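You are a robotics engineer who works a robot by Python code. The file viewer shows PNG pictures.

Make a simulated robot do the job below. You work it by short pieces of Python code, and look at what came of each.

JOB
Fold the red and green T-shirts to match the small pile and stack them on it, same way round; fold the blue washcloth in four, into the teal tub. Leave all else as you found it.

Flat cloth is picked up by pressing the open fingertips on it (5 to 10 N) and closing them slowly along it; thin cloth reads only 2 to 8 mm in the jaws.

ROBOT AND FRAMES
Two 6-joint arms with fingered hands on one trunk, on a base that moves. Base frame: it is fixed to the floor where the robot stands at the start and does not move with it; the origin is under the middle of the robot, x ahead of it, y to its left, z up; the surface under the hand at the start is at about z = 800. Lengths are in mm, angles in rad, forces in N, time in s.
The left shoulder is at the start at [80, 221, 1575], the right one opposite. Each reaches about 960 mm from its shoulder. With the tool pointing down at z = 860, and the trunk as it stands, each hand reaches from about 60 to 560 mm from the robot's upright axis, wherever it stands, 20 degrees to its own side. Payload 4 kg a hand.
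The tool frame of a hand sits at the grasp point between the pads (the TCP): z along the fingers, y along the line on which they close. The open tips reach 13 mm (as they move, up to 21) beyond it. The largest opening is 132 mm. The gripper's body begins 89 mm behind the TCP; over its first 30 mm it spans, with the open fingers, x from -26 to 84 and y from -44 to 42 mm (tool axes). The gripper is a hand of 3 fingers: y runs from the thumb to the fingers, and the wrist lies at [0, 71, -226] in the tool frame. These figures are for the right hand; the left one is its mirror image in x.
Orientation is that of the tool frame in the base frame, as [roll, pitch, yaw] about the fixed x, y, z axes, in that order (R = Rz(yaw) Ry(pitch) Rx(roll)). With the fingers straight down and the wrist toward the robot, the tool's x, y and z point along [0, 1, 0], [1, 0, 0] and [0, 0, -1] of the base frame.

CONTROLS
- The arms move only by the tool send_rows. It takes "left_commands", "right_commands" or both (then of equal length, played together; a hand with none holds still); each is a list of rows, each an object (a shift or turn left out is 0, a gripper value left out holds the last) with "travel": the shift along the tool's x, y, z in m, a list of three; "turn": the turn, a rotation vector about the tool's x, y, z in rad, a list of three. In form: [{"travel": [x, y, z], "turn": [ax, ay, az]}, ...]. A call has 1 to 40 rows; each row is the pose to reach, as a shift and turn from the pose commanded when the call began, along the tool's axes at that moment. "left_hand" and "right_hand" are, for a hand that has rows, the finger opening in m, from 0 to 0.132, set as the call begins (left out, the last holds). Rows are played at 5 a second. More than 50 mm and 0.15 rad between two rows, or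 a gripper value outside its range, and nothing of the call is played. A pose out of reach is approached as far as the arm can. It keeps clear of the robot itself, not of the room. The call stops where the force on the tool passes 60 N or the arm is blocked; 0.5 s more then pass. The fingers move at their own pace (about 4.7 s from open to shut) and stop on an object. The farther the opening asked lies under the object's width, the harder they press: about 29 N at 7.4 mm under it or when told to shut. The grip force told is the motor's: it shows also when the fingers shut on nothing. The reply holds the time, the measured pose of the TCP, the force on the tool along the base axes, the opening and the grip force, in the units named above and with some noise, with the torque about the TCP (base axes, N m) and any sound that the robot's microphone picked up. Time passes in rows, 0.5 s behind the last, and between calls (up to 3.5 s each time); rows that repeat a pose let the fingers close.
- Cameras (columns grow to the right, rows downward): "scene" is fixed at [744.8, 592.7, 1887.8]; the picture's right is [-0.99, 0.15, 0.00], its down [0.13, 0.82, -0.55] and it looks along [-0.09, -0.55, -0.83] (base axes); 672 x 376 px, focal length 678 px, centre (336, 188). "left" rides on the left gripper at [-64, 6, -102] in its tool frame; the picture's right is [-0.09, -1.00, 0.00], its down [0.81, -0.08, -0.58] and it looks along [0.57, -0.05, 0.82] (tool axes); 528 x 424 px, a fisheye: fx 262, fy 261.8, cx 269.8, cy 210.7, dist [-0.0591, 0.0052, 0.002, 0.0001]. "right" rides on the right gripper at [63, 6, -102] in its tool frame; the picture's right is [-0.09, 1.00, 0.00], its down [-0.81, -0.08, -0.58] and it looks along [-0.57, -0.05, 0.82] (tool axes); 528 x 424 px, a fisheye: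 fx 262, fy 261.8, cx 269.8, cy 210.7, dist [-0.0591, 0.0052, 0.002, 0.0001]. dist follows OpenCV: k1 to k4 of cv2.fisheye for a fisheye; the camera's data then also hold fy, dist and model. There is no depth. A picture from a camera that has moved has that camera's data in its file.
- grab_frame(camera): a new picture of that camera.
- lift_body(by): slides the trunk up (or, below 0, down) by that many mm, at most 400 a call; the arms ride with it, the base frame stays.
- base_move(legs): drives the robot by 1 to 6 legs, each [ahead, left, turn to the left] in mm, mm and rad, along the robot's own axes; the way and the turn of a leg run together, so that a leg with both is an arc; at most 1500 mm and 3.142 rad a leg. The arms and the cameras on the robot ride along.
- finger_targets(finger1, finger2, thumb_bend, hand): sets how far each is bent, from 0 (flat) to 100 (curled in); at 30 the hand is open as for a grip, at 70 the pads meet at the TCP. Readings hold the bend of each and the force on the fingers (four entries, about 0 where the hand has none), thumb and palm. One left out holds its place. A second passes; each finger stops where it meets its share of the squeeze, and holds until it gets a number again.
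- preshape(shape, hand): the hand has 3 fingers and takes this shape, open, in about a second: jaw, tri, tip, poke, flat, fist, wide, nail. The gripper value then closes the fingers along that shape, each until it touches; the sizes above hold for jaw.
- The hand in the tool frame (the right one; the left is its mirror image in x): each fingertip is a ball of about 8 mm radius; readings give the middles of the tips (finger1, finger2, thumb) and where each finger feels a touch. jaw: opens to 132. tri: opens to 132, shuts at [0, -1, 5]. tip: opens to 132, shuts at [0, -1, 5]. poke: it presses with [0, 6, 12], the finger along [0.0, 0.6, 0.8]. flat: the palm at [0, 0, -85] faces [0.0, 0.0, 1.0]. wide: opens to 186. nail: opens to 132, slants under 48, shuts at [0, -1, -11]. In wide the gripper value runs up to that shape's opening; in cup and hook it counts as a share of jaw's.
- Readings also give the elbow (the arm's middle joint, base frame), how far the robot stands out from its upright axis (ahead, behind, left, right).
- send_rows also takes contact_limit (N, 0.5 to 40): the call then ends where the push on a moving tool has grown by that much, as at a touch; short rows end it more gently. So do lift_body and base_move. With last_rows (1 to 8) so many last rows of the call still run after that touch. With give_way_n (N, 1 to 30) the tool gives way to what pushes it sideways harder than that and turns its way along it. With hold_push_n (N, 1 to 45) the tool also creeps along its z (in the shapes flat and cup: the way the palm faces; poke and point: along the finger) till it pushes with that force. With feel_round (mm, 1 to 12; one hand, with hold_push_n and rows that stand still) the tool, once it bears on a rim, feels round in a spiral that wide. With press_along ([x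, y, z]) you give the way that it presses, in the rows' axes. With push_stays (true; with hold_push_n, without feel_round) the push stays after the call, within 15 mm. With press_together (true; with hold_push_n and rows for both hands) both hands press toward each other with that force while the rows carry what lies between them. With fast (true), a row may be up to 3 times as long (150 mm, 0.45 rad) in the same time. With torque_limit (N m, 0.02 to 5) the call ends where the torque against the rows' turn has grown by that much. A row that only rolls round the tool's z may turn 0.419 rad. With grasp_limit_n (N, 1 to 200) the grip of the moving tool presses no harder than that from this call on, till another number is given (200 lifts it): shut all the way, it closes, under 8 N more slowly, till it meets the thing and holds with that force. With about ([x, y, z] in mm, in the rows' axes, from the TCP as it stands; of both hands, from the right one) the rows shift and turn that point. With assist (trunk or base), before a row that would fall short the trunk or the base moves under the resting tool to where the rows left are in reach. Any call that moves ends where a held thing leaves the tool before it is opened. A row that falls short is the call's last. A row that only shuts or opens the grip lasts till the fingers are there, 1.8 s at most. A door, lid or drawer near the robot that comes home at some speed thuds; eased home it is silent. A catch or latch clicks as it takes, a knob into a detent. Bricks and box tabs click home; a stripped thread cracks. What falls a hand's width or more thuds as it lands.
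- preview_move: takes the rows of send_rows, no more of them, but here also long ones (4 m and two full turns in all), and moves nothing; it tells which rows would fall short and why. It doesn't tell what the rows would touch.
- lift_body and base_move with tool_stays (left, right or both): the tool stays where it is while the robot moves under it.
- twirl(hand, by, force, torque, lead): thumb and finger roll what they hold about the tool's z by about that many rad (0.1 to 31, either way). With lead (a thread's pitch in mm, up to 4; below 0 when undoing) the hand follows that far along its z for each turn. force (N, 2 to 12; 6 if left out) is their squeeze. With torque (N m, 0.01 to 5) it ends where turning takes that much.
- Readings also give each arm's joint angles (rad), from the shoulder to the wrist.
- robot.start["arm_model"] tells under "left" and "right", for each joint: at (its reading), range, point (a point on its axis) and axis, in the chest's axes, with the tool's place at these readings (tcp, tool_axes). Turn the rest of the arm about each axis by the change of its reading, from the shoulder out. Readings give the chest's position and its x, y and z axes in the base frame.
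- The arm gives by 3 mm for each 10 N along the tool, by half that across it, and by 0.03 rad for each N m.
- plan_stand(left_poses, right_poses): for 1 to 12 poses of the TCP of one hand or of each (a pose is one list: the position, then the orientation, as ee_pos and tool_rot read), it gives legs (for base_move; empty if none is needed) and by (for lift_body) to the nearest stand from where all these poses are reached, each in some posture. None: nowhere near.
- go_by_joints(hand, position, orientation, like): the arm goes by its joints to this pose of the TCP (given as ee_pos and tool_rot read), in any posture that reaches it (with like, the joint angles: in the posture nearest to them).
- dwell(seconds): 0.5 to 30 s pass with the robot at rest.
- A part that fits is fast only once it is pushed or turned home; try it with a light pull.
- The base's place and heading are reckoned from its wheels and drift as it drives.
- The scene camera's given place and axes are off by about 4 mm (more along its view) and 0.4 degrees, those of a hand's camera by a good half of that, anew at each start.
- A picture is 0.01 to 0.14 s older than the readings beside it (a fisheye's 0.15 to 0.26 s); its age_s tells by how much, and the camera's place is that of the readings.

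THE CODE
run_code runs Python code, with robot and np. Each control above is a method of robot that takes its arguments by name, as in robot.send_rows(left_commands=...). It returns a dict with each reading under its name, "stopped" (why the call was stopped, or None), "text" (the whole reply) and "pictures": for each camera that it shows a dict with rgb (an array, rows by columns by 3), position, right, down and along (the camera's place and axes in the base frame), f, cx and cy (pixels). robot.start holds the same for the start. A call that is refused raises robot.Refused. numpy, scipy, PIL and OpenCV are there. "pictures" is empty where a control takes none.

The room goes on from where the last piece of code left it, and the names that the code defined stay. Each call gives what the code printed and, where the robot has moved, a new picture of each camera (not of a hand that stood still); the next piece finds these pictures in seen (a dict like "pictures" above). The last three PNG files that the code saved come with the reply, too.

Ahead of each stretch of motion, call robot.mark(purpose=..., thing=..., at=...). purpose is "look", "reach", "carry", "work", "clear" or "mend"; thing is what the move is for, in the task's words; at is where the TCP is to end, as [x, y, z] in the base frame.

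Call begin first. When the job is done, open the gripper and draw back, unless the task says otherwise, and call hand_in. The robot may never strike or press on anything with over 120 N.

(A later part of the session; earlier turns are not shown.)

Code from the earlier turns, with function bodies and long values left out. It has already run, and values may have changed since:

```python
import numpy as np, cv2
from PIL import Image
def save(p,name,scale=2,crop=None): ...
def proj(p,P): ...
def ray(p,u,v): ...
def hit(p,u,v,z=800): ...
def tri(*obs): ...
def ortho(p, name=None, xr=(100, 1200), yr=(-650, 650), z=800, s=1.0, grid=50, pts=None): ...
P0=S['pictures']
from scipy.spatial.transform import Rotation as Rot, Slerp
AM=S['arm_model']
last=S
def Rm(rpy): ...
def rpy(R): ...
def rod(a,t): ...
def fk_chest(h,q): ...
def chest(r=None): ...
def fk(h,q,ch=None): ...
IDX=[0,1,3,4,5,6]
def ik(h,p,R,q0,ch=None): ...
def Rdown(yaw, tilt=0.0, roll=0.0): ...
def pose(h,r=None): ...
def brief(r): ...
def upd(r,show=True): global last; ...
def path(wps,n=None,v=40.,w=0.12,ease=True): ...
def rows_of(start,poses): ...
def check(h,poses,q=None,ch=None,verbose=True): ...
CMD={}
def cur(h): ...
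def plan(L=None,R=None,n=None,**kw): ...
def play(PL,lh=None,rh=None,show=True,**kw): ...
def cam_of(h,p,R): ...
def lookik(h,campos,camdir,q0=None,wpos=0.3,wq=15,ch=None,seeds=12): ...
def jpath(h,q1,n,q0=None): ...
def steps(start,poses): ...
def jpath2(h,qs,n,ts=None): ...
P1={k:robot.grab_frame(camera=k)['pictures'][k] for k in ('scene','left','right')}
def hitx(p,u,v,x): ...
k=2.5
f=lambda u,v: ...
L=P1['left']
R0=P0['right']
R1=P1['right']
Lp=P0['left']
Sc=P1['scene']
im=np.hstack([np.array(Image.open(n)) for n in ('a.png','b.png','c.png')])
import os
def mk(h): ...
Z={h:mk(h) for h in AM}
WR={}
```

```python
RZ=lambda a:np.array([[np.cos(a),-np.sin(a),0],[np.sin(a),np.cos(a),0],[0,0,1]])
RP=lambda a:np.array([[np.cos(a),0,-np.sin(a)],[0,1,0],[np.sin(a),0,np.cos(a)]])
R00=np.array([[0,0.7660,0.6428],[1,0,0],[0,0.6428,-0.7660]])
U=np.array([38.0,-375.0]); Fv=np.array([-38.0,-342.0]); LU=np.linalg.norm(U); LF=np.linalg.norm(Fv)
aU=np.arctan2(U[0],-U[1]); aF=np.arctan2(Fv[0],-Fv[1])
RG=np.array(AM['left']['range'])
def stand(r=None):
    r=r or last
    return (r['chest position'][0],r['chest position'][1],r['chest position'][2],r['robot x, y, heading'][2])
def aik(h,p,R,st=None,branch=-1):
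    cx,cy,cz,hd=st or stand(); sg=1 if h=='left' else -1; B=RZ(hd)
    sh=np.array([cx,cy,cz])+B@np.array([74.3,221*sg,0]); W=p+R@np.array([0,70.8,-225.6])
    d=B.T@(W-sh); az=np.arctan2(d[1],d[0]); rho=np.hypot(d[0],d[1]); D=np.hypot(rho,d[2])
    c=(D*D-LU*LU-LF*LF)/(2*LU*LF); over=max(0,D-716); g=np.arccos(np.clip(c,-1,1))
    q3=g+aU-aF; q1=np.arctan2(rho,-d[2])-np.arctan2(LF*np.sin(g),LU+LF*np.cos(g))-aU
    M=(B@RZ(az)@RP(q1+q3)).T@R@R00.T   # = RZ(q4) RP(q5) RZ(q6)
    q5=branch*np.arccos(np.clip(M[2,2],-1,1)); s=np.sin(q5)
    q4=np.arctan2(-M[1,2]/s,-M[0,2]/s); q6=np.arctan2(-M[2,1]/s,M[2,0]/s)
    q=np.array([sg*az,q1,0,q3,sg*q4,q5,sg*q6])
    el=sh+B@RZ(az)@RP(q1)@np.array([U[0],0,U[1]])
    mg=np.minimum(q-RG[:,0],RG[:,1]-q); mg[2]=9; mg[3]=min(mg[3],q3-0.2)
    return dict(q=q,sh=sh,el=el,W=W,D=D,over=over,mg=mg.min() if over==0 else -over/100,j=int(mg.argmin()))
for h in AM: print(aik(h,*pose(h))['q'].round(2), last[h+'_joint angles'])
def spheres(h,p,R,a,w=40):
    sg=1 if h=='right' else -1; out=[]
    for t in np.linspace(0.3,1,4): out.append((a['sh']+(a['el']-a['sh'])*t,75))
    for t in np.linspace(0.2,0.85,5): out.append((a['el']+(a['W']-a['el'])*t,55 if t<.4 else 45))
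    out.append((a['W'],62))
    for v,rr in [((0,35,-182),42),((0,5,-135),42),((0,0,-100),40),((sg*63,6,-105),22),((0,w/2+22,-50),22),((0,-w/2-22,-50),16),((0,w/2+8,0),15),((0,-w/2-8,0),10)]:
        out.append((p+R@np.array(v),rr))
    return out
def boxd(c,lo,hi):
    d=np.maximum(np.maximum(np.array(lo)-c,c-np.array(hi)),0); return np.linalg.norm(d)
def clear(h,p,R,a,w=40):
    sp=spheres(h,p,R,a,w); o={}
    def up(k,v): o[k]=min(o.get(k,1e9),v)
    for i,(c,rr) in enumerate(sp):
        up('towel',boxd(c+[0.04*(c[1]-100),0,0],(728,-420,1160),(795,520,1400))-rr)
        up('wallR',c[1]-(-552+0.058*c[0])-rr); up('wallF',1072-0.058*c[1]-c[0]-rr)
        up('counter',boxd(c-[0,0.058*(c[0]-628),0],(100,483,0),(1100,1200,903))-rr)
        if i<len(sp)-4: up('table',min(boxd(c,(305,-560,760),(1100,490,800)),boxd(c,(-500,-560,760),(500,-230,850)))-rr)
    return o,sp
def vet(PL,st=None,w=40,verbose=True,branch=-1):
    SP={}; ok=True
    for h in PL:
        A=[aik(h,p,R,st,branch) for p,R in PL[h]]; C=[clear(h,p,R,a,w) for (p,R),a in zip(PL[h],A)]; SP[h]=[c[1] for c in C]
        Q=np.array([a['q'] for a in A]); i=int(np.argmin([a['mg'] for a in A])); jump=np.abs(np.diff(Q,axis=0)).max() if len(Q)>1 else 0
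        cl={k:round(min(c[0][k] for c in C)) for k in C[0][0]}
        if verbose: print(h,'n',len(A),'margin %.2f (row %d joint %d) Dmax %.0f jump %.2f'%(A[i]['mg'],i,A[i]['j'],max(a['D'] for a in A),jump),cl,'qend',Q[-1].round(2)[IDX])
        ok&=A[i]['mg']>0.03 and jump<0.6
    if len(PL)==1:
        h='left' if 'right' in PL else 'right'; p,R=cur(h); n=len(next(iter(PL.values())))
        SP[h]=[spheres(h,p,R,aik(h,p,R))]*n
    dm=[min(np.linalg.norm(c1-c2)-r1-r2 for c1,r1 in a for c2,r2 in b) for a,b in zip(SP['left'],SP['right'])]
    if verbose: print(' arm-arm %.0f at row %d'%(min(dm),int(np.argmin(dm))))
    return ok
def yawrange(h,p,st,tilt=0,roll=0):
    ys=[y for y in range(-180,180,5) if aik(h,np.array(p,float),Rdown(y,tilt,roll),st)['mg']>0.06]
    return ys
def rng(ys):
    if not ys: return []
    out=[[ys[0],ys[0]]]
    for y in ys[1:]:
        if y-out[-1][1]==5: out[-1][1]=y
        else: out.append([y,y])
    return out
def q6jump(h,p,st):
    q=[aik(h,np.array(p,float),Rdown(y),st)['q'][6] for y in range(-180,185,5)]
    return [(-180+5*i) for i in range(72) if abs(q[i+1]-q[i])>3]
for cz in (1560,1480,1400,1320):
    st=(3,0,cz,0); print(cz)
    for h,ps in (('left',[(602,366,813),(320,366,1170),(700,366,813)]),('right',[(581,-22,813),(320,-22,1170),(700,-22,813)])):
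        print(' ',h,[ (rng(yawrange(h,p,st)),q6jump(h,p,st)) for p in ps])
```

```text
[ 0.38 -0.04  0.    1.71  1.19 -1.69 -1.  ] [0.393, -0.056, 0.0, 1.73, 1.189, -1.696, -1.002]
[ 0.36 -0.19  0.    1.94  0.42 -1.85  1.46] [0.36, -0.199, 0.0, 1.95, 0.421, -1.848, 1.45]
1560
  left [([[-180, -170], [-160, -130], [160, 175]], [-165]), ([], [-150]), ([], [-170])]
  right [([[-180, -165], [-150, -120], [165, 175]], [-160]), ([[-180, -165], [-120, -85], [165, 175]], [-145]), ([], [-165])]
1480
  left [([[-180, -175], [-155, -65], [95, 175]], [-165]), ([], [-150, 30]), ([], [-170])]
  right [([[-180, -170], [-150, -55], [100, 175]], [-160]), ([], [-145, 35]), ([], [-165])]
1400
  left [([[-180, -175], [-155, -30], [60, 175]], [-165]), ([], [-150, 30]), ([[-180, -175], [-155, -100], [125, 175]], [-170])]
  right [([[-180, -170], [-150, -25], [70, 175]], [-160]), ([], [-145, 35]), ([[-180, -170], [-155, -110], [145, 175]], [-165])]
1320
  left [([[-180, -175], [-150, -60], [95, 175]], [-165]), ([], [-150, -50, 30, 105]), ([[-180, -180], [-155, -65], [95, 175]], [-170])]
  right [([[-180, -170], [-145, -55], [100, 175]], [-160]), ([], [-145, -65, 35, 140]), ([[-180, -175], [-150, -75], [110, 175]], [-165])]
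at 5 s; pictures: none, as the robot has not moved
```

```python
def region(h,y,st,yaw,tilt=0,roll=0,zs=(813,900,1000,1100,1170,1250,1320)):
    o=[]
    for z in zs:
        xs=[x for x in range(150,1050,5) if aik(h,np.array([x,y,z],float),Rdown(yaw,tilt,roll),st)['mg']>0.06]
        o.append('%d:%s'%(z,rng(xs)))
    return ' '.join(o)
for cz in (1560,1480,1400,1320):
    st=(3,0,cz,0); print(cz)
    for yaw,tilt in ((170,0),(170,-25),(170,-50)):
        print('  L',yaw,tilt,region('left',366,st,yaw,tilt))
    for yaw,tilt,roll in ((90,0,0),(90,0,-30),(90,0,-60)):
        print('  L',yaw,roll,region('left',366,st,yaw,tilt,roll))
print(Rdown(170,-25).round(2),Rdown(90,0,-30).round(2))
```

```text
1560
  L 170 0 813:[[150, 610]] 900:[[150, 690]] 1000:[[150, 760]] 1100:[[245, 805]] 1170:[[340, 825]] 1250:[[465, 840]] 1320:[[575, 845]]
  L 170 -25 813:[[195, 625]] 900:[[195, 730]] 1000:[[195, 810]] 1100:[[215, 865]] 1170:[[350, 890]] 1250:[[440, 915]] 1320:[[470, 925]]
  L 170 -50 813:[[250, 510]] 900:[[250, 685]] 1000:[[255, 800]] 1100:[[255, 875]] 1170:[[255, 915]] 1250:[[380, 945]] 1320:[[475, 965]]
  L 90 0 813:[[150, 515]] 900:[[340, 600]] 1000:[[540, 670]] 1100:[[655, 715]] 1170:[[705, 735]] 1250:[[745, 750]] 1320:[]
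  L 90 -30 813:[[150, 590]] 900:[[260, 690]] 1000:[[355, 765]] 1100:[[470, 815]] 1170:[[565, 840]] 1250:[[655, 860]] 1320:[[715, 870]]
  L 90 -60 813:[[225, 525]] 900:[[295, 680]] 1000:[[340, 785]] 1100:[[375, 860]] 1170:[[395, 895]] 1250:[[420, 925]] 1320:[[440, 940]]
1480
  L 170 0 813:[[150, 685]] 900:[[150, 745]] 1000:[[150, 795]] 1100:[[350, 825]] 1170:[[465, 840]] 1250:[[585, 845]] 1320:[[645, 840]]
  L 170 -25 813:[[195, 720]] 900:[[195, 795]] 1000:[[210, 855]] 1100:[[365, 895]] 1170:[[440, 915]] 1250:[[475, 925]] 1320:[[575, 925]]
  L 170 -50 813:[[250, 675]] 900:[[255, 780]] 1000:[[255, 860]] 1100:[[255, 920]] 1170:[[380, 945]] 1250:[[485, 970]] 1320:[[520, 980]]
  L 90 0 813:[[320, 595]] 900:[[505, 660]] 1000:[[635, 710]] 1100:[[710, 740]] 1170:[[745, 750]] 1250:[] 1320:[]
  L 90 -30 813:[[250, 680]] 900:[[335, 750]] 1000:[[445, 810]] 1100:[[575, 845]] 1170:[[655, 860]] 1250:[[720, 870]] 1320:[[760, 870]]
  L 90 -60 813:[[290, 670]] 900:[[330, 770]] 1000:[[365, 845]] 1100:[[395, 900]] 1170:[[420, 925]] 1250:[[445, 945]] 1320:[[475, 950]]
1400
  L 170 0 813:[[150, 740]] 900:[[150, 785]] 1000:[[335, 820]] 1100:[[485, 840]] 1170:[[585, 845]] 1250:[[655, 840]] 1320:[[685, 830]]
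  L 170 -25 813:[[195, 790]] 900:[[205, 845]] 1000:[[325, 890]] 1100:[[445, 915]] 1170:[[475, 925]] 1250:[[595, 925]] 1320:[[685, 920]]
  L 170 -50 813:[[255, 770]] 900:[[255, 850]] 1000:[[255, 910]] 1100:[[400, 950]] 1170:[[485, 970]] 1250:[[525, 980]] 1320:[[605, 980]]
  L 90 0 813:[[495, 655]] 900:[[615, 700]] 1000:[[700, 735]] 1100:[[745, 755]] 1170:[] 1250:[] 1320:[]
  L 90 -30 813:[[325, 745]] 900:[[420, 800]] 1000:[[550, 840]] 1100:[[665, 860]] 1170:[[720, 870]] 1250:[[765, 870]] 1320:[[790, 860]]
  L 90 -60 813:[[330, 760]] 900:[[360, 830]] 1000:[[390, 890]] 1100:[[420, 925]] 1170:[[445, 945]] 1250:[[475, 950]] 1320:[[515, 950]]
1320
  L 170 0 813:[[150, 785]] 900:[[310, 815]] 1000:[[440, 835]] 1100:[[595, 845]] 1170:[[655, 840]] 1250:[[690, 825]] 1320:[[705, 805]]
  L 170 -25 813:[[205, 840]] 900:[[225, 880]] 1000:[[430, 910]] 1100:[[475, 925]] 1170:[[595, 925]] 1250:[[695, 920]] 1320:[[740, 905]]
  L 170 -50 813:[[255, 845]] 900:[[255, 900]] 1000:[[350, 945]] 1100:[[490, 970]] 1170:[[525, 980]] 1250:[[625, 980]] 1320:[[720, 975]]
  L 90 0 813:[[610, 695]] 900:[[685, 730]] 1000:[[740, 750]] 1100:[] 1170:[] 1250:[] 1320:[]
  L 90 -30 813:[[410, 795]] 900:[[525, 830]] 1000:[[645, 860]] 1100:[[725, 870]] 1170:[[765, 870]] 1250:[[790, 860]] 1320:[[255, 265], [800, 840]]
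  L 90 -60 813:[[360, 830]] 900:[[385, 880]] 1000:[[415, 920]] 1100:[[450, 945]] 1170:[[475, 950]] 1250:[[525, 950]] 1320:[[445, 450], [575, 945]]
[[-0.17 -0.89  0.42]
 [-0.98  0.16 -0.07]
 [ 0.   -0.42 -0.91]] [[-0.87  0.    0.5 ]
 [ 0.    1.   -0.  ]
 [-0.5   0.   -0.87]]
at 5 s; pictures: none, as the robot has not moved
```

```python
def jline(h,p1,R1,n,st=None,via=None):
    st=st or stand(); p0,R0=cur(h) if via is None else via
    q0=aik(h,p0,R0,st)['q']; q1=aik(h,np.array(p1,float),R1,st)['q']
    e=np.ones(n); e[0]=e[-1]=.45; e[1]=e[-2]=.85; u=np.cumsum(e)/e.sum()
    return [afk(h,q0+(q1-q0)*t,st) for t in u]
def afk(h,q,st=None):
    cx,cy,cz,hd=st or stand(); sg=1 if h=='left' else -1; B=RZ(hd)
    sh=np.array([cx,cy,cz])+B@np.array([74.3,221*sg,0]); A=B@RZ(sg*q[0])
    W=sh+A@RP(q[1])@np.array([U[0],0,U[1]])+A@RP(q[1]+q[3])@np.array([Fv[0],0,Fv[1]])
    R=A@RP(q[1]+q[3])@RZ(sg*q[4])@RP(q[5])@RZ(sg*q[6])@R00
    return W-R@np.array([0,70.8,-225.6]),R
st=(3,110,1575,0.002); d=np.array([0,110,0])
gL=np.array([602,364,0.]); gR=np.array([581,-21,0.]); Zv=lambda z:np.array([0,0,z],float)
PL={'left':jline('left',gL+Zv(880),Rdown(172),24,st,(cur('left')[0]+d,cur('left')[1])),'right':jline('right',gR+Zv(880),Rdown(-158),24,st,(cur('right')[0]+d,cur('right')[1]))}
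vet(PL,st)
for h in PL: print(np.array([p for p,R in PL[h]])[::3].round(), steps(PL[h][0],PL[h][1:]))
W={'left':[(gL+Zv(815),Rdown(172)),(gL+[-30,0,990],Rdown(172,-5)),(np.array([320,364,1168.]),Rdown(175,-15)),(np.array([500,364,1060.]),Rdown(175,-10))],
   'right':[(gR+Zv(815),Rdown(-158)),(gR+[-20,0,990],Rdown(-158,-5)),(np.array([320,-21,1168.]),Rdown(-148,-15)),(np.array([500,-21,1060.]),Rdown(-152,-10))]}
vet({h:path(W[h],n=25) for h in W},st)
W={'left':[(np.array([500,364,950.]),Rdown(175,-10)),(np.array([680,364,818.]),Rdown(175))],'right':[(np.array([500,-21,950.]),Rdown(-152,-10)),(np.array([680,-21,818.]),Rdown(-158))]}
vet({h:path(W[h],n=10) for h in W},(3,110,1465,0))
```

```text
left n 24 margin 0.23 (row 23 joint 6) Dmax 655 jump 0.17 {'towel': 97, 'wallR': 762, 'wallF': 392, 'counter': 32, 'table': 140} qend [ 0.09  0.26  1.07  0.24 -0.66  2.77]
right n 24 margin 0.18 (row 0 joint 5) Dmax 645 jump 0.06 {'towel': 163, 'wallR': 251, 'wallF': 436, 'counter': 467, 'table': 140} qend [-0.14  0.21  1.14  0.24 -0.68  2.77]
 arm-arm 288 at row 23
[[ 542.  263. 1175.]
 [ 596.  295. 1110.]
 [ 625.  337. 1042.]
 [ 628.  376.  984.]
 [ 615.  403.  942.]
 [ 598.  412.  913.]
 [ 589.  402.  895.]
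 [ 595.  378.  883.]] (np.float64(31.948772214669994), 0.1824322052199765)
[[ 368. -212.  982.]
 [ 397. -204.  964.]
 [ 427. -190.  946.]
 [ 456. -171.  930.]
 [ 486. -145.  915.]
 [ 515. -115.  901.]
 [ 543.  -80.  890.]
 [ 570.  -40.  882.]] (np.float64(16.514264626305515), 0.05359248285495862)
left n 25 margin -0.11 (row 16 joint 3) Dmax 691 jump 0.19 {'towel': 122, 'wallR': 745, 'wallF': 392, 'counter': 41, 'table': 90} qend [ 0.13 -0.15  2.04  0.2  -1.04  2.9 ]
right n 25 margin -0.09 (row 16 joint 3) Dmax 682 jump 0.17 {'towel': 148, 'wallR': 340, 'wallF': 437, 'counter': 462, 'table': 90} qend [-0.12 -0.12  2.01  0.32 -1.08  2.74]
 arm-arm 253 at row 16
left n 10 margin 0.09 (row 4 joint 6) Dmax 680 jump 0.16 {'towel': 97, 'wallR': 803, 'wallF': 313, 'counter': 40, 'table': 78} qend [ 0.07  0.48  0.89  0.16 -0.68  2.89]
right n 10 margin 0.25 (row 4 joint 6) Dmax 686 jump 0.17 {'towel': 105, 'wallR': 362, 'wallF': 337, 'counter': 467, 'table': 78} qend [-0.12  0.51  0.84  0.27 -0.69  2.72]
 arm-arm 282 at row 9
at 5 s; pictures: none, as the robot has not moved
```

```python
robot.mark(purpose='reach',thing='red T-shirt',at=[602,364,880])
r=upd(robot.base_move(legs=[[0,110,0]])); CMD.clear()
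PL=plan(L=[(gL+Zv(880),Rdown(172))],R=[(gR+Zv(880),Rdown(-158))])
vet(PL,w=100)
for h in PL: print(steps(cur(h),PL[h]))
r=robot.preview_move(**{h+'_commands':rows_of(cur(h),PL[h]) for h in PL}); print(r['text'])
```

```text
t=7.4 stopped=None
 l p=[525.6, 258.3, 1185.9] rpy=[1.309, 0.463, 0.507] F=[-0.8, 6.9, -4.0] w=131.9 g=0.0 q=[0.39, -0.06, 0.0, 1.73, 1.19, -1.69, -1.01]
 r p=[361.9, -213.8, 986.0] rpy=[2.864, 0.029, -0.137] F=[-0.2, 0.8, 0.0] w=131.9 g=0.0 q=[0.36, -0.2, 0.0, 1.95, 0.42, -1.85, 1.45]
 base [-2.5, 114.4, -0.002] chest [2.2, 107.6, 1575.1]
left n 30 margin -0.12 (row 24 joint 6) Dmax 657 jump 6.21 {'towel': 60, 'wallR': 749, 'wallF': 361, 'counter': 76, 'table': 140} qend [ 0.1   0.26  1.07  0.25 -0.67  2.76]
right n 30 margin 0.18 (row 0 joint 5) Dmax 646 jump 0.06 {'towel': 163, 'wallR': 243, 'wallF': 408, 'counter': 463, 'table': 140} qend [-0.15  0.22  1.13  0.24 -0.68  2.77]
 arm-arm 288 at row 29
(np.float64(11.6273467703932), 0.10275538239255194)
(np.float64(10.8567784863724), 0.03800067802188641)
left hand would fall short: row 24, 25, 26, 27, 28, 29, 30 (row 24: joint 6 at its end (1 is at the shoulder); short by 11.0 mm and 0.087 rad; another posture of the arm reaches the last pose; with assist the robot looks for a place from which the rows are in reach)
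left fingertips at the last pose, as now bent (base frame): [[531.0, 387.0, 875.0], [528.0, 363.0, 875.0], [677.0, 354.0, 876.0]]
right fingertips at the last pose, as now bent (base frame): [[517.0, -59.0, 875.0], [508.0, -36.0, 875.0], [651.0, 8.0, 877.0]]
at 7 s; pictures: scene, right, left
```

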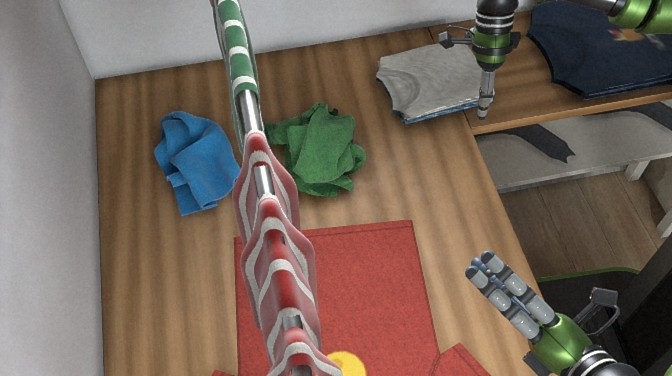

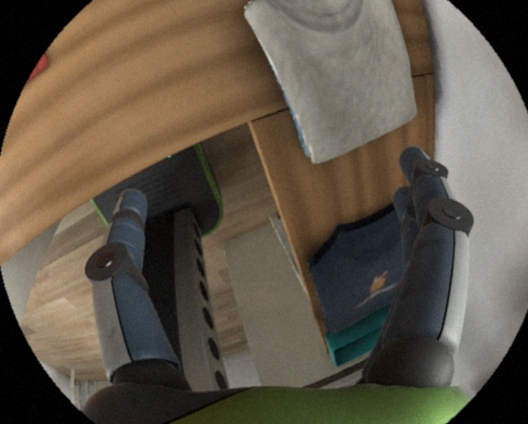

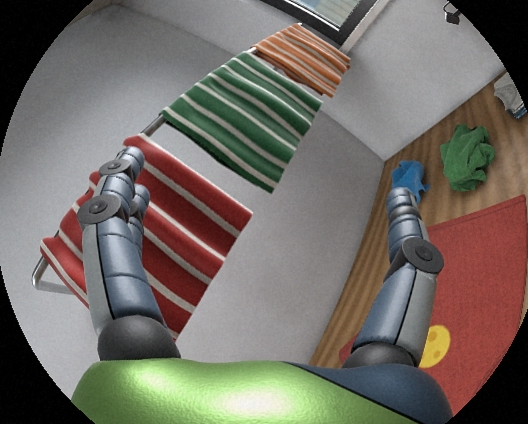

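```python
P2=dict(seen)
def jmove(h,p1,R1,n,qvia=None):
    st=stand(); p0,R0=cur(h); p1=np.array(p1,float)
    q0=aik(h,p0,R0,st)['q']; q1=aik(h,p1,R1,st)['q']
    e=np.ones(n); e[0]=e[-1]=.45; e[1]=e[-2]=.85; u=np.cumsum(e)/e.sum()
    return [afk(h,q0+(q1-q0)*t,st) for t in u]
def mix(h,p1,R1,n,via=()):
    # orientation from the joint path, position on a rounded line
    J=jmove(h,p1,R1,n); C=path([cur(h)]+[(np.array(v,float),cur(h)[1]) for v in via]+[(np.array(p1,float),cur(h)[1])],n=n)
    return [(c[0],j[1]) for c,j in zip(C,J)]
PL={'left':mix('left',gL+Zv(880),Rdown(172),31),'right':plan(R=[(gR+Zv(880),Rdown(-158))],n=31)['right']}
ok=vet(PL,w=100)
for h in PL: print(steps(cur(h),PL[h]))
r=robot.preview_move(**{h+'_commands':rows_of(cur(h),PL[h]) for h in PL}); print(r['text'])
if ok and 'every row is in reach' in r['text']:
    r=play(PL,lh=40,rh=40); print(r['left_fingertips'],r['right_fingertips'])
```

```text
left n 31 margin 0.24 (row 30 joint 6) Dmax 655 jump 0.16 {'towel': 113, 'wallR': 737, 'wallF': 362, 'counter': 76, 'table': 140} qend [ 0.1   0.26  1.07  0.25 -0.67  2.76]
right n 31 margin 0.18 (row 0 joint 5) Dmax 646 jump 0.06 {'towel': 163, 'wallR': 243, 'wallF': 408, 'counter': 463, 'table': 140} qend [-0.15  0.22  1.13  0.24 -0.68  2.77]
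 arm-arm 261 at row 18
(np.float64(11.234531001123148), 0.1401513753331392)
(np.float64(10.48999542940034), 0.03671687133195786)
left hand would fall short: row 28 (row 28: the arm is stretched; short by 8.0 mm and 3.979 rad; another posture of the arm reaches the last pose; with assist the robot looks for a place from which the rows are in reach)
left fingertips at the last pose, as now bent (base frame): [[531.0, 387.0, 875.0], [528.0, 363.0, 875.0], [677.0, 354.0, 876.0]]
right fingertips at the last pose, as now bent (base frame): [[517.0, -59.0, 875.0], [508.0, -36.0, 875.0], [651.0, 8.0, 877.0]]
at 7 s; pictures: scene
```

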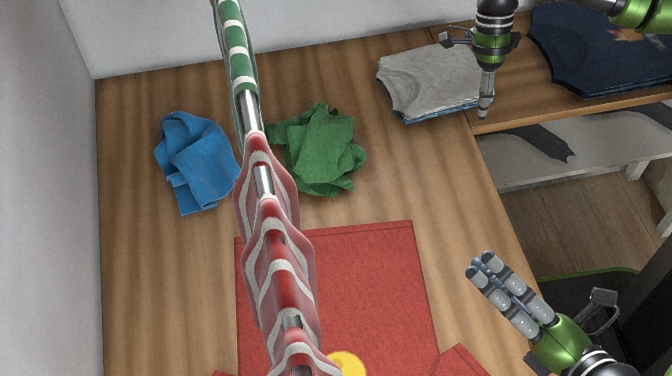

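```python
def rows_of(start,poses):
    p0,R0=start; out=[]; pv=np.zeros(3)
    for p,R in poses:
        v=Rot.from_matrix(R0.T@R).as_rotvec(); a=np.linalg.norm(v)
        if a>1:
            v2=v*(1-2*np.pi/a)
            if np.linalg.norm(v2-pv)<np.linalg.norm(v-pv): v=v2
        pv=v; out.append({'travel':(R0.T@(p-p0)/1000).tolist(),'turn':v.tolist()})
    return out
def preview(PL):
    r=robot.preview_move(**{h+'_commands':rows_of(cur(h),PL[h][:40]) for h in PL}); t=r['text'].split('\n')
    print('preview:',[l for l in t if 'fingertips' not in l]); return 'every row is in reach' in r['text']
if preview(PL):
    r=play(PL,lh=40,rh=40); print(r['left_fingertips'],r['right_fingertips'])
```

```text
preview: ['every row is in reach']
t=14.2 stopped=None
 l p=[602.3, 364.8, 879.4] rpy=[-3.138, -0.004, -1.709] F=[-0.4, 0.5, -1.0] w=39.1 g=0.1 q=[0.1, 0.24, 0.0, 1.1, 0.25, -0.67, 2.76]
 r p=[581.0, -20.2, 880.2] rpy=[-3.142, -0.002, -1.183] F=[0.3, 0.1, 0.3] w=40.0 g=0.1 q=[-0.15, 0.2, 0.0, 1.17, 0.24, -0.69, 2.77]
 base [-2.5, 114.3, -0.002] chest [4.0, 109.8, 1575.1]
 left joints allow a turn about the tool's z of: [1.571, 0.0] | right joints allow a turn about the tool's z of: [0.0, -1.92]
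[[-12.3, 27.4, 4.8], [11.7, 27.5, 4.7], [0.0, -28.8, 4.2]] [[11.8, 27.7, 4.9], [-11.8, 27.2, 5.1], [-0.3, -28.5, 3.9]]
at 14 s; pictures: scene, right, left
```

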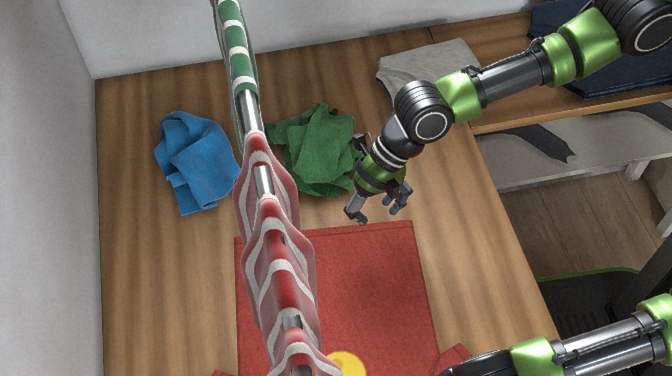

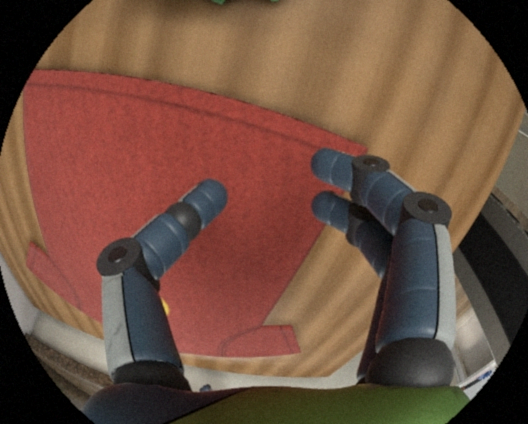

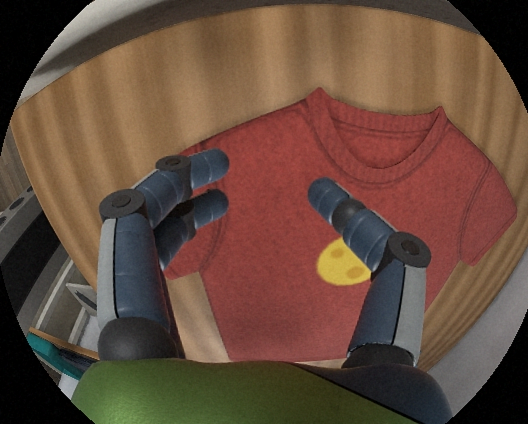

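```python
P3=dict(seen)
def tipmarks(h,p=None,R=None,w=None):
    if p is None: p,R=pose(h)
    w=last[h+'_grip_width'] if w is None else w
    return [p+R@np.array(v) for v in ((12,w/2+8,0),(-12,w/2+8,0),(0,-w/2-8,0),(0,0,0))]
a=ortho(P3['left'],xr=(420,900),yr=(150,470),z=802,s=2,grid=20,pts=tipmarks('left'))
b=ortho(P3['right'],xr=(420,900),yr=(-120,200),z=802,s=2,grid=20,pts=tipmarks('right'))
Image.fromarray(np.hstack([a,b])).save('o.png')
save(P3['left'],'left.png',5,(260,60,500,220))
print(tri((P0['left'],*f(696,528)),(P3['left'],319.5,87.5)),tri((P0['left'],*f(537,510)),(P3['left'],441,105.5)))
```

```text
(array([639.27114266, 402.44488619, 799.75206651]), [np.float64(1.0158772748048208), np.float64(1.015877274805103)]) (array([745.95297194, 398.51073819, 798.39336981]), [np.float64(0.5481073603797083), np.float64(0.5481073603795574)])
at 14 s; pictures: o.png, left.png
```

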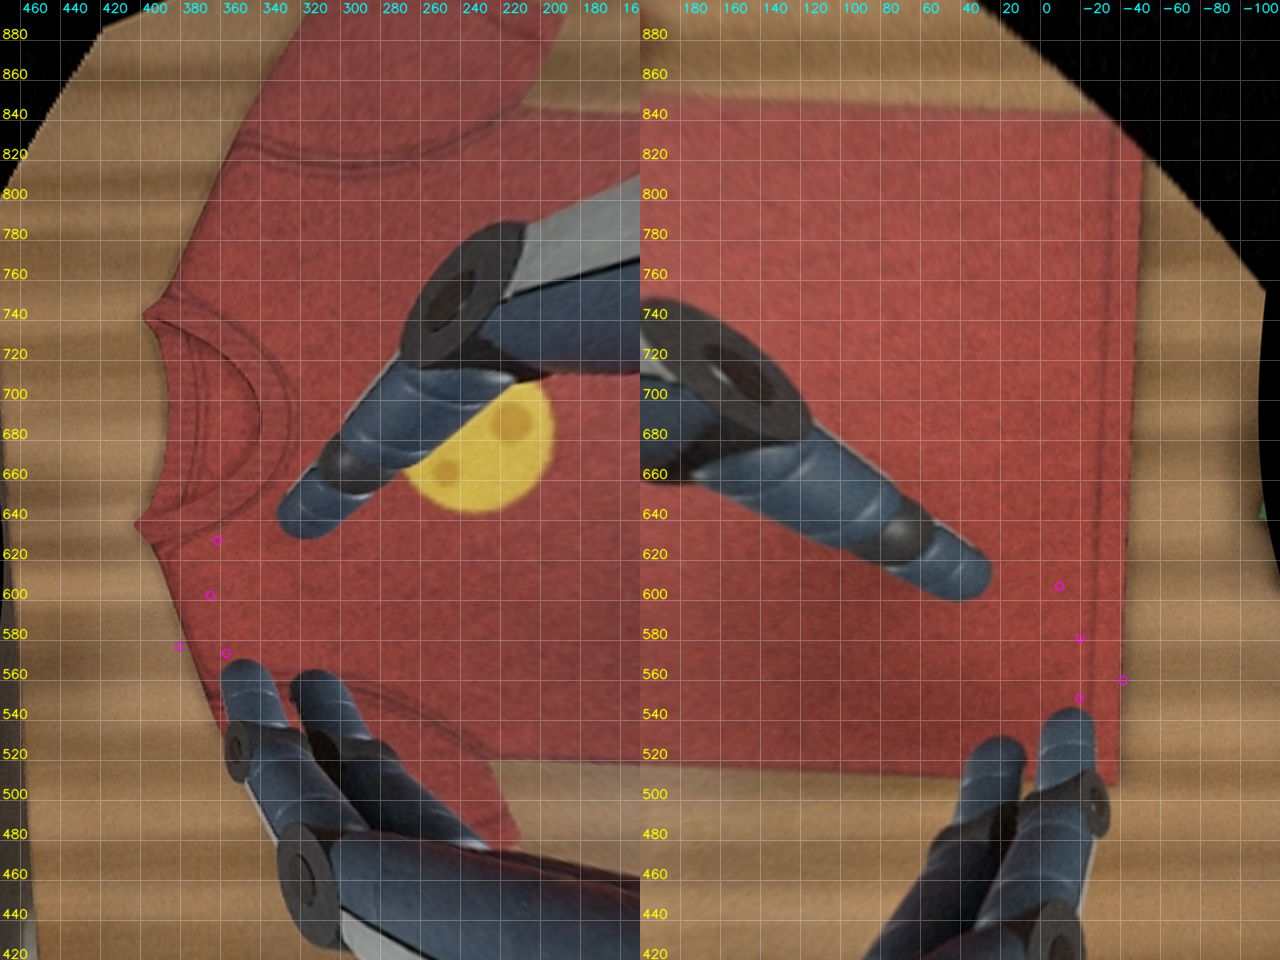

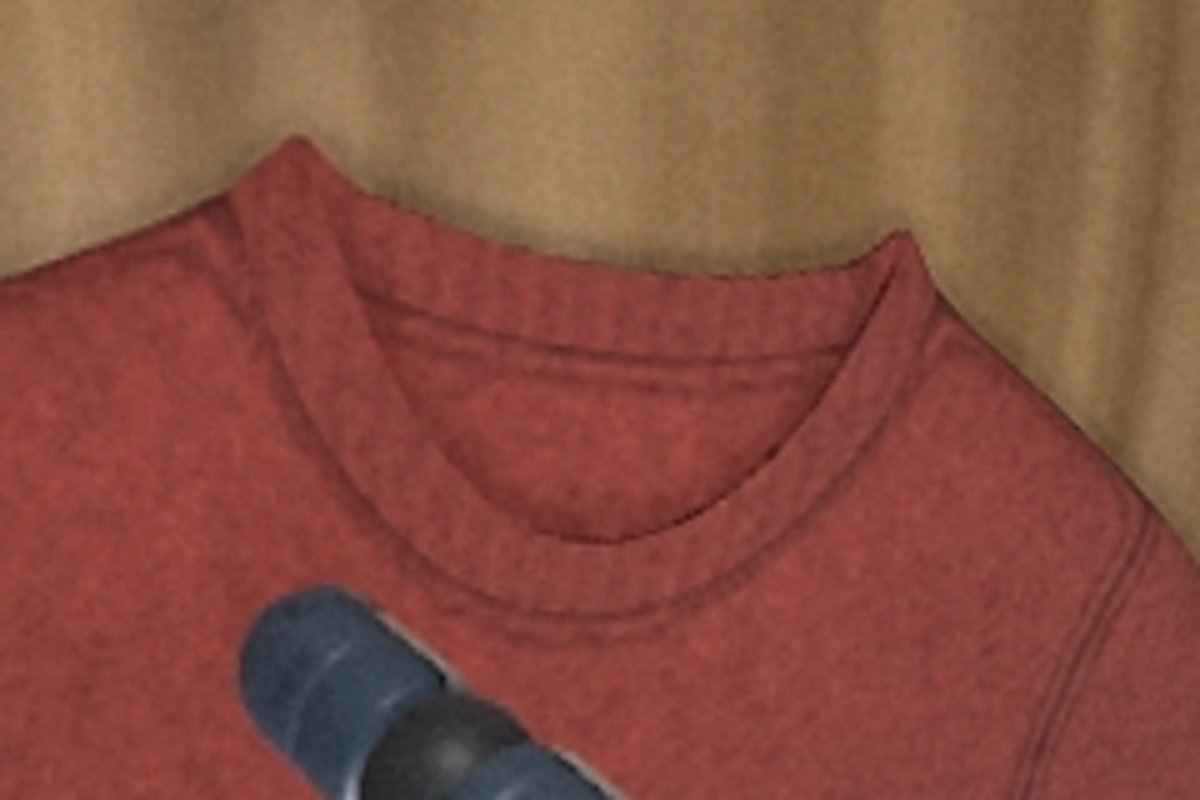

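```python
def still(hs,n): return {h:[cur(h)]*n for h in hs}
def raw(hs,n,lh=None,rh=None,show=True,**kw):
    a={h+'_commands':[{'travel':[0,0,0],'turn':[0,0,0]}]*n for h in hs}
    if lh is not None: a['left_hand']=lh/1000
    if rh is not None: a['right_hand']=rh/1000
    r=robot.send_rows(**a,**kw); upd(r,show)
    if 'hold_push_n' in kw:
        for h in hs: CMD[h]=None
    return r
gL=np.array([601,358,0.]); gR=np.array([585,-14,0.])
robot.mark(purpose='reach',thing='red T-shirt',at=[601,358,814])
r=play(plan(L=[(gL+Zv(822),Rdown(172))],R=[(gR+Zv(822),Rdown(-158))],n=4))
r=raw(('left','right'),4,hold_push_n=7)
print(r['left_finger forces'],r['right_finger forces'])
```

```text
t=15.4 stopped=None
 l p=[601.5, 359.2, 821.3] rpy=[-3.138, -0.004, -1.71] F=[0.1, 0.1, 0.4] w=39.1 g=0.0 q=[0.09, 0.34, 0.0, 0.78, 0.35, -0.44, 2.66]
 r p=[585.4, -12.7, 822.2] rpy=[-3.142, -0.002, -1.183] F=[0.5, -0.6, 1.5] w=40.0 g=0.0 q=[-0.16, 0.31, 0.0, 0.83, 0.32, -0.46, 2.68]
 base [-2.5, 114.3, -0.002] chest [4.7, 110.0, 1575.1]
 left joints allow a turn about the tool's z of: [0.873, 0.0] | right joints allow a turn about the tool's z of: [0.0, -0.873]
t=16.7 stopped=None
 l p=[601.8, 358.8, 815.4] rpy=[-3.136, -0.004, -1.709] F=[-1.4, -1.2, 9.9] w=40.3 g=0.1 q=[0.09, 0.36, 0.0, 0.71, 0.38, -0.41, 2.62]
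 r p=[584.7, -13.4, 817.4] rpy=[-3.142, -0.002, -1.183] F=[0.8, 0.1, 0.7] w=40.0 g=0.0 q=[-0.16, 0.32, 0.0, 0.78, 0.34, -0.44, 2.66]
 base [-2.6, 114.3, -0.002] chest [2.5, 109.0, 1575.3]
 left joints allow a turn about the tool's z of: [0.698, 0.0] | right joints allow a turn about the tool's z of: [0.0, -0.873]
[0.0, 0.0, 0.0, 0.1, 0.0, 0.0] [0.0, 0.0, 0.0, 0.0, 0.0, 0.1]
at 17 s; pictures: scene, right, left
```

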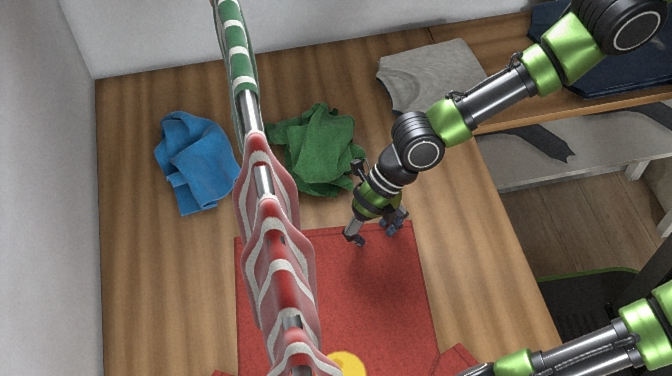

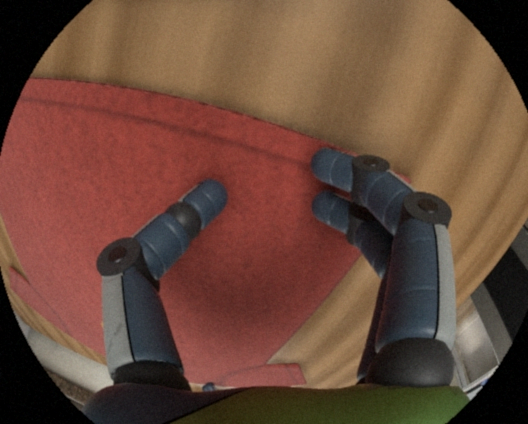

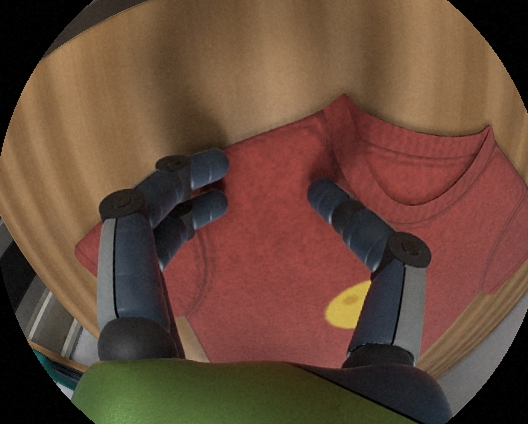

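```python
r=raw(('left','right'),5,hold_push_n=7)
if min(r['left_contact_force'][2],r['right_contact_force'][2])>4:
    r=raw(('left','right'),9,lh=0,rh=0,hold_push_n=7)
    print(r['left_finger forces'],r['right_finger forces'],r['left_fingertips'],r['right_fingertips'])
```

```text
t=18.3 stopped=None
 l p=[601.4, 358.8, 815.8] rpy=[-3.136, -0.004, -1.709] F=[-0.9, -0.1, 8.3] w=39.4 g=0.0 q=[0.09, 0.36, 0.0, 0.71, 0.38, -0.41, 2.62]
 r p=[585.3, -13.0, 816.1] rpy=[-3.142, -0.003, -1.183] F=[-1.3, -0.5, 8.1] w=38.6 g=0.0 q=[-0.16, 0.33, 0.0, 0.76, 0.34, -0.43, 2.65]
 base [-2.6, 114.4, -0.002] chest [1.4, 109.6, 1575.2]
 left joints allow a turn about the tool's z of: [0.698, 0.0] | right joints allow a turn about the tool's z of: [0.0, -0.873]
t=22.7 stopped=None
 l p=[601.8, 359.0, 815.7] rpy=[-3.136, -0.002, -1.709] F=[-0.5, 0.1, 6.5] w=0.6 g=28.8 q=[0.09, 0.36, 0.0, 0.72, 0.38, -0.41, 2.62]
 r p=[586.1, -12.4, 816.0] rpy=[-3.138, -0.002, -1.183] F=[0.3, 0.5, 7.0] w=0.0 g=29.1 q=[-0.16, 0.33, 0.0, 0.76, 0.35, -0.43, 2.65]
 base [-2.6, 114.3, -0.002] chest [2.5, 109.7, 1575.2]
 left joints allow a turn about the tool's z of: [0.698, 0.0] | right joints allow a turn about the tool's z of: [0.0, -0.873]
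[0.0, 0.0, 0.1, 0.0, 0.0, 0.1] [0.1, 0.0, 0.0, 0.0, 0.1, 0.0] [[-12.2, 4.7, 5.9], [12.2, 5.2, 5.1], [0.1, -11.5, 4.5]] [[11.7, 4.5, 4.5], [-12.2, 5.4, 5.9], [-0.9, -7.0, 4.0]]
at 23 s; pictures: scene, right, left
```

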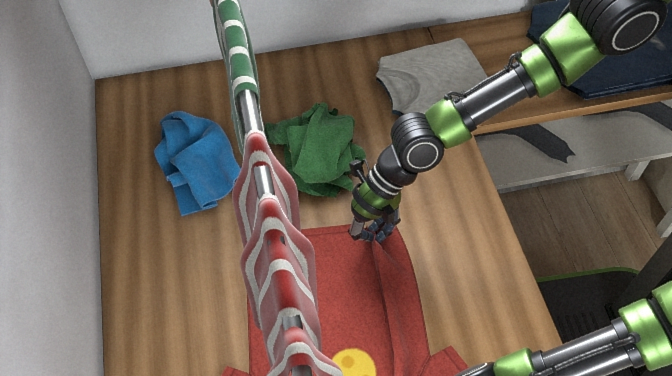

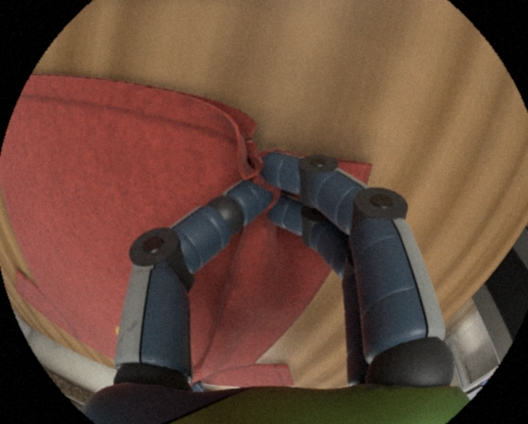

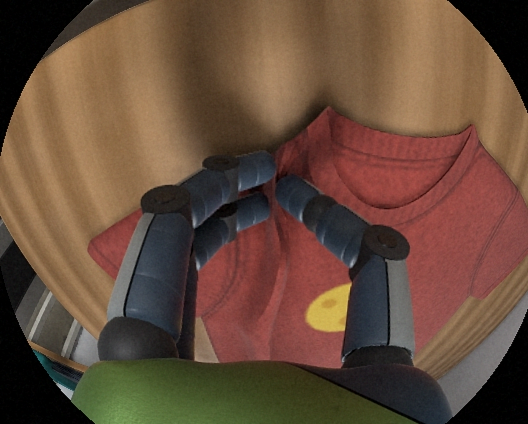

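```python
brief(last)
def grab(c): return robot.grab_frame(camera=c)['pictures'][c]
G={c:grab(c) for c in ('scene','left','right')}
def zoom(p,crop,s):
    im=p['rgb'][crop[1]:crop[3],crop[0]:crop[2]]
    return cv2.resize(np.ascontiguousarray(im),None,fx=s,fy=s,interpolation=cv2.INTER_CUBIC)
Image.fromarray(np.hstack([zoom(G['left'],(190,100,380,280),4),zoom(G['right'],(190,90,380,270),4)])).save('z.png')
```

```text
t=22.7 stopped=None
 l p=[601.8, 359.0, 815.7] rpy=[-3.136, -0.002, -1.709] F=[-0.5, 0.1, 6.5] w=0.6 g=28.8 q=[0.09, 0.36, 0.0, 0.72, 0.38, -0.41, 2.62]
 r p=[586.1, -12.4, 816.0] rpy=[-3.138, -0.002, -1.183] F=[0.3, 0.5, 7.0] w=0.0 g=29.1 q=[-0.16, 0.33, 0.0, 0.76, 0.35, -0.43, 2.65]
 base [-2.6, 114.3, -0.002] chest [2.5, 109.7, 1575.2]
 left joints allow a turn about the tool's z of: [0.698, 0.0] | right joints allow a turn about the tool's z of: [0.0, -0.873]
at 23 s; pictures: z.png
```

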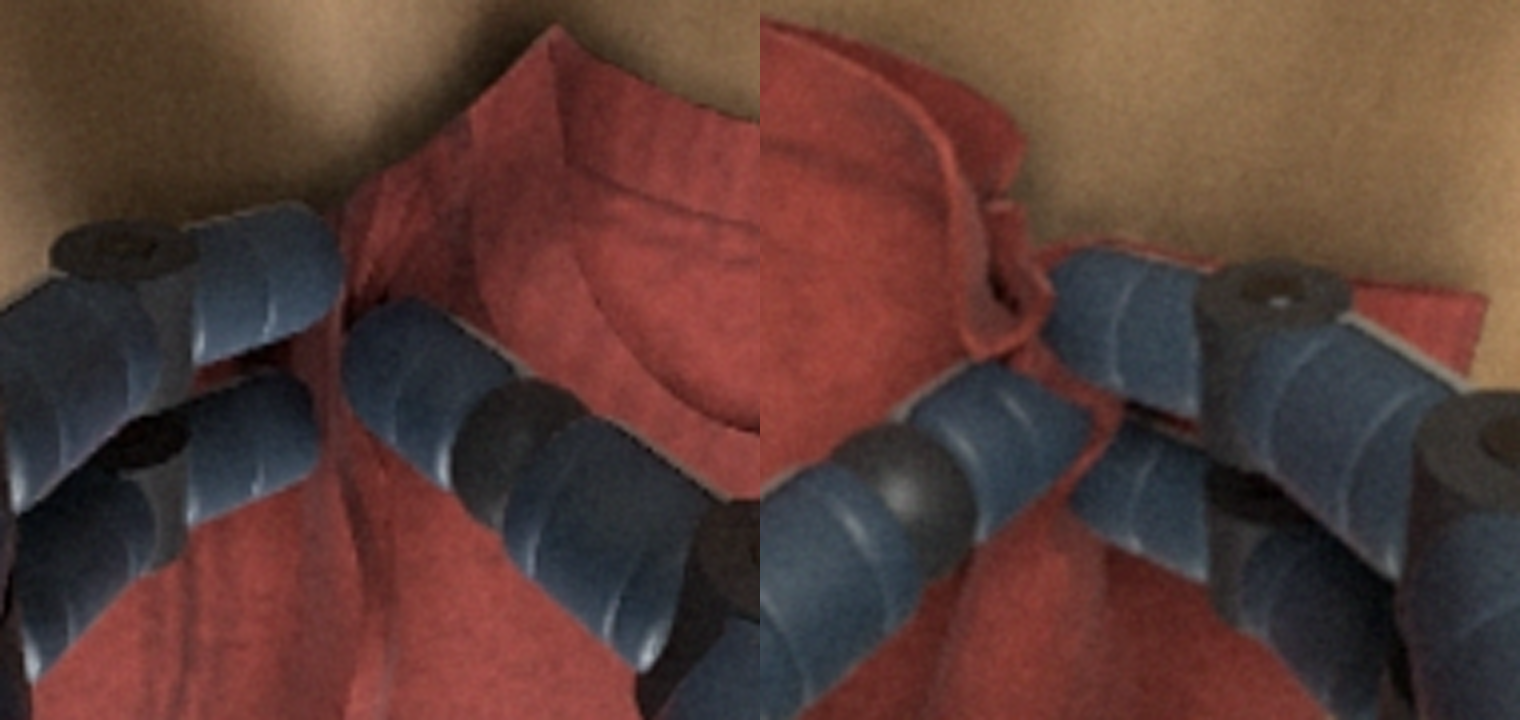

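```python
robot.mark(purpose='work',thing='red T-shirt',at=[590,359,900])
r=play(plan(L=[((594,359,900),Rdown(172))],R=[((579,-13,900),Rdown(-158))],n=6))
print(r['left_fingertips'],r['right_fingertips'])
save(r['pictures']['right'],'right.png',2)
```

```text
t=24.4 stopped=None
 l p=[593.4, 358.6, 896.7] rpy=[3.135, -0.003, -1.71] F=[-0.2, -0.1, -0.9] w=0.3 g=28.9 q=[0.09, 0.2, 0.0, 1.21, 0.22, -0.74, 2.81]
 r p=[578.3, -13.1, 897.4] rpy=[3.14, 0.0, -1.19] F=[0.4, 0.7, 0.3] w=0.0 g=28.8 q=[-0.17, 0.18, 0.0, 1.24, 0.2, -0.74, 2.83]
 base [-2.6, 114.3, -0.002] chest [3.8, 109.8, 1575.1]
 left joints allow a turn about the tool's z of: [1.92, 0.0] | right joints allow a turn about the tool's z of: [0.0, -2.094]
[[-12.2, 4.7, 5.9], [12.2, 5.2, 5.1], [0.1, -11.5, 4.5]] [[11.7, 4.5, 4.5], [-12.2, 5.4, 5.9], [-0.9, -7.0, 4.0]]
Traceback (most recent call last):
  File "code23", line 5, in <module>
    save(r['pictures']['right'],'right.png',2)
         ~~~~~~~~~~~~~^^^^^^^^^
KeyError: 'right'
at 24 s; pictures: scene, right, left
```

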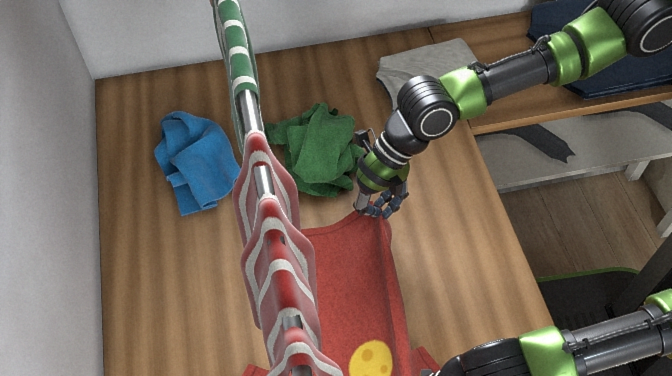

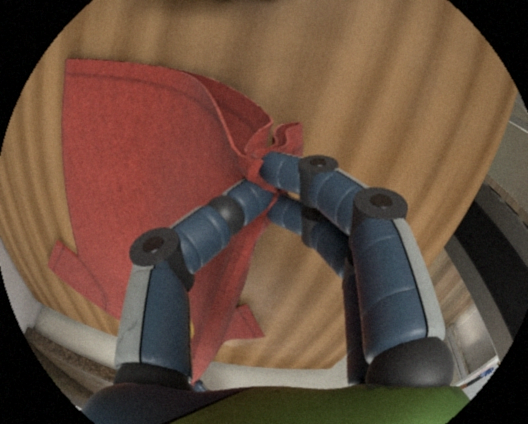

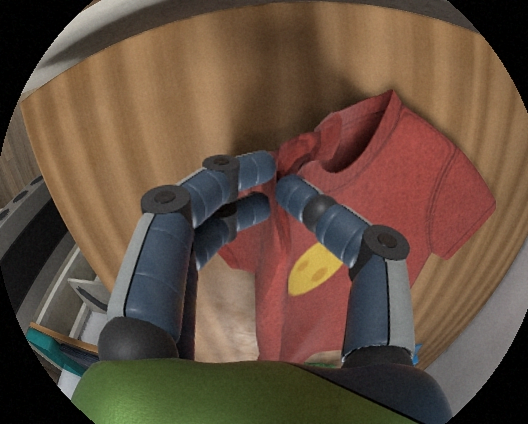

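```python
def avg(c,n=4):
    ps=[grab(c) for i in range(n)]; p=dict(ps[-1]); p['rgb']=np.mean([q['rgb'] for q in ps],0).round().astype(np.uint8); return p
G={c:avg(c) for c in ('scene','left','right')}
Image.fromarray(np.hstack([zoom(G['scene'],(270,170,450,376),4)[:720],zoom(G['right'],(160,50,350,230),4)])).save('z.png')
```

```text
at 25 s; pictures: z.png
```

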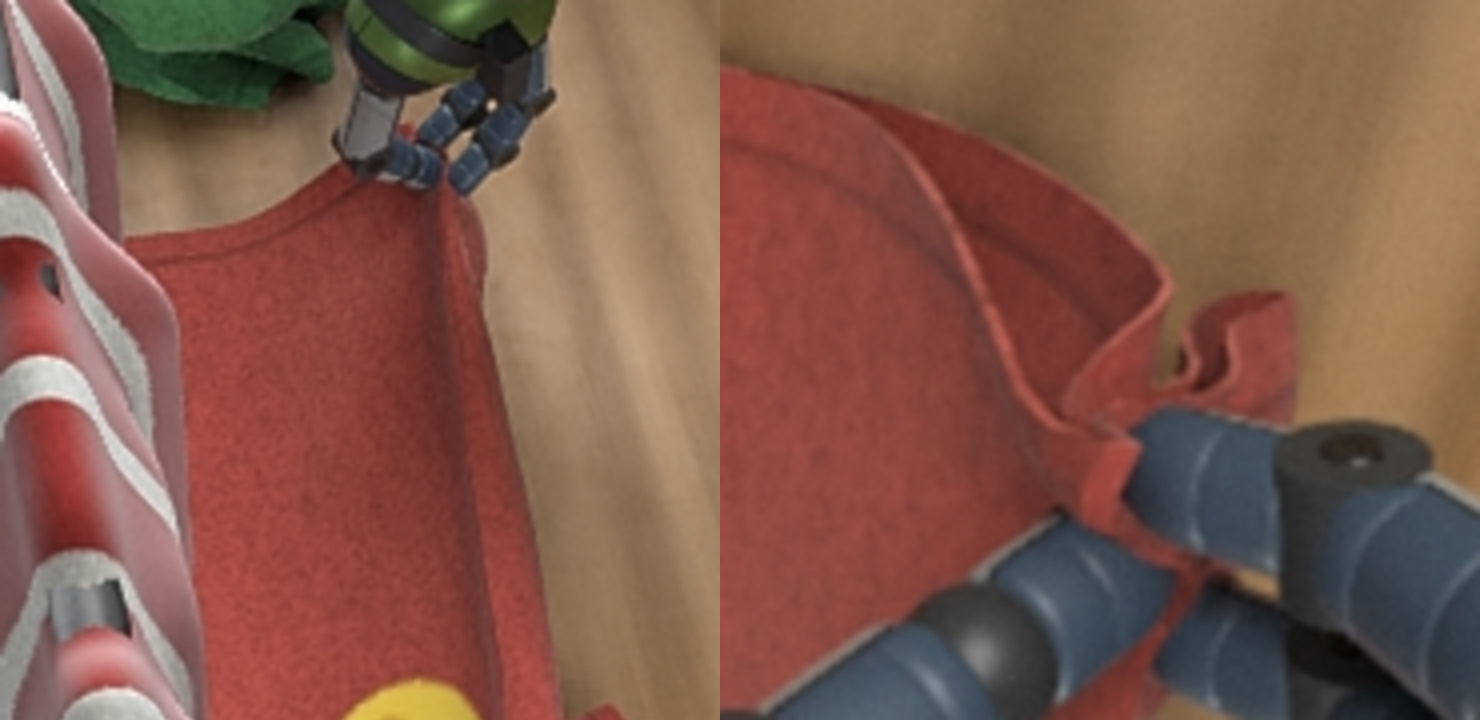

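```python
st=stand()
for h,y,yaws in (('left',359,(165,172)),('right',-13,(-158,-148))):
    for yaw in yaws:
        for tilt in (10,0,-10,-20):
            print(h,yaw,tilt,region(h,y,st,yaw,tilt,zs=(1130,1150,1170)))
```

```text
left 165 10 1130:[[320, 790]] 1150:[[335, 795]] 1170:[[350, 800]]
left 165 0 1130:[[345, 825]] 1150:[[365, 830]] 1170:[[385, 835]]
left 165 -10 1130:[[360, 855]] 1150:[[385, 860]] 1170:[[405, 870]]
left 165 -20 1130:[[355, 880]] 1150:[[390, 885]] 1170:[[415, 895]]
left 172 10 1130:[[320, 420], [750, 790]] 1150:[[340, 390], [770, 795]] 1170:[[355, 360], [785, 800]]
left 172 0 1130:[[350, 570], [640, 825]] 1150:[[370, 490], [715, 835]] 1170:[[385, 445], [750, 840]]
left 172 -10 1130:[[365, 860]] 1150:[[390, 865]] 1170:[[410, 870]]
left 172 -20 1130:[[365, 885]] 1150:[[395, 890]] 1170:[[420, 900]]
right -158 10 1130:[[630, 780]] 1150:[[640, 790]] 1170:[[655, 795]]
right -158 0 1130:[[595, 820]] 1150:[[610, 825]] 1170:[[630, 830]]
right -158 -10 1130:[[530, 850]] 1150:[[550, 855]] 1170:[[575, 865]]
right -158 -20 1130:[[425, 875]] 1150:[[450, 880]] 1170:[[475, 890]]
right -148 10 1130:[[360, 780]] 1150:[[370, 785]] 1170:[[380, 790]]
right -148 0 1130:[[330, 815]] 1150:[[355, 820]] 1170:[[370, 825]]
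right -148 -10 1130:[[350, 845]] 1150:[[375, 850]] 1170:[[395, 855]]
right -148 -20 1130:[[350, 865]] 1150:[[380, 870]] 1170:[[405, 880]]
at 25 s; pictures: none, as the robot has not moved
```

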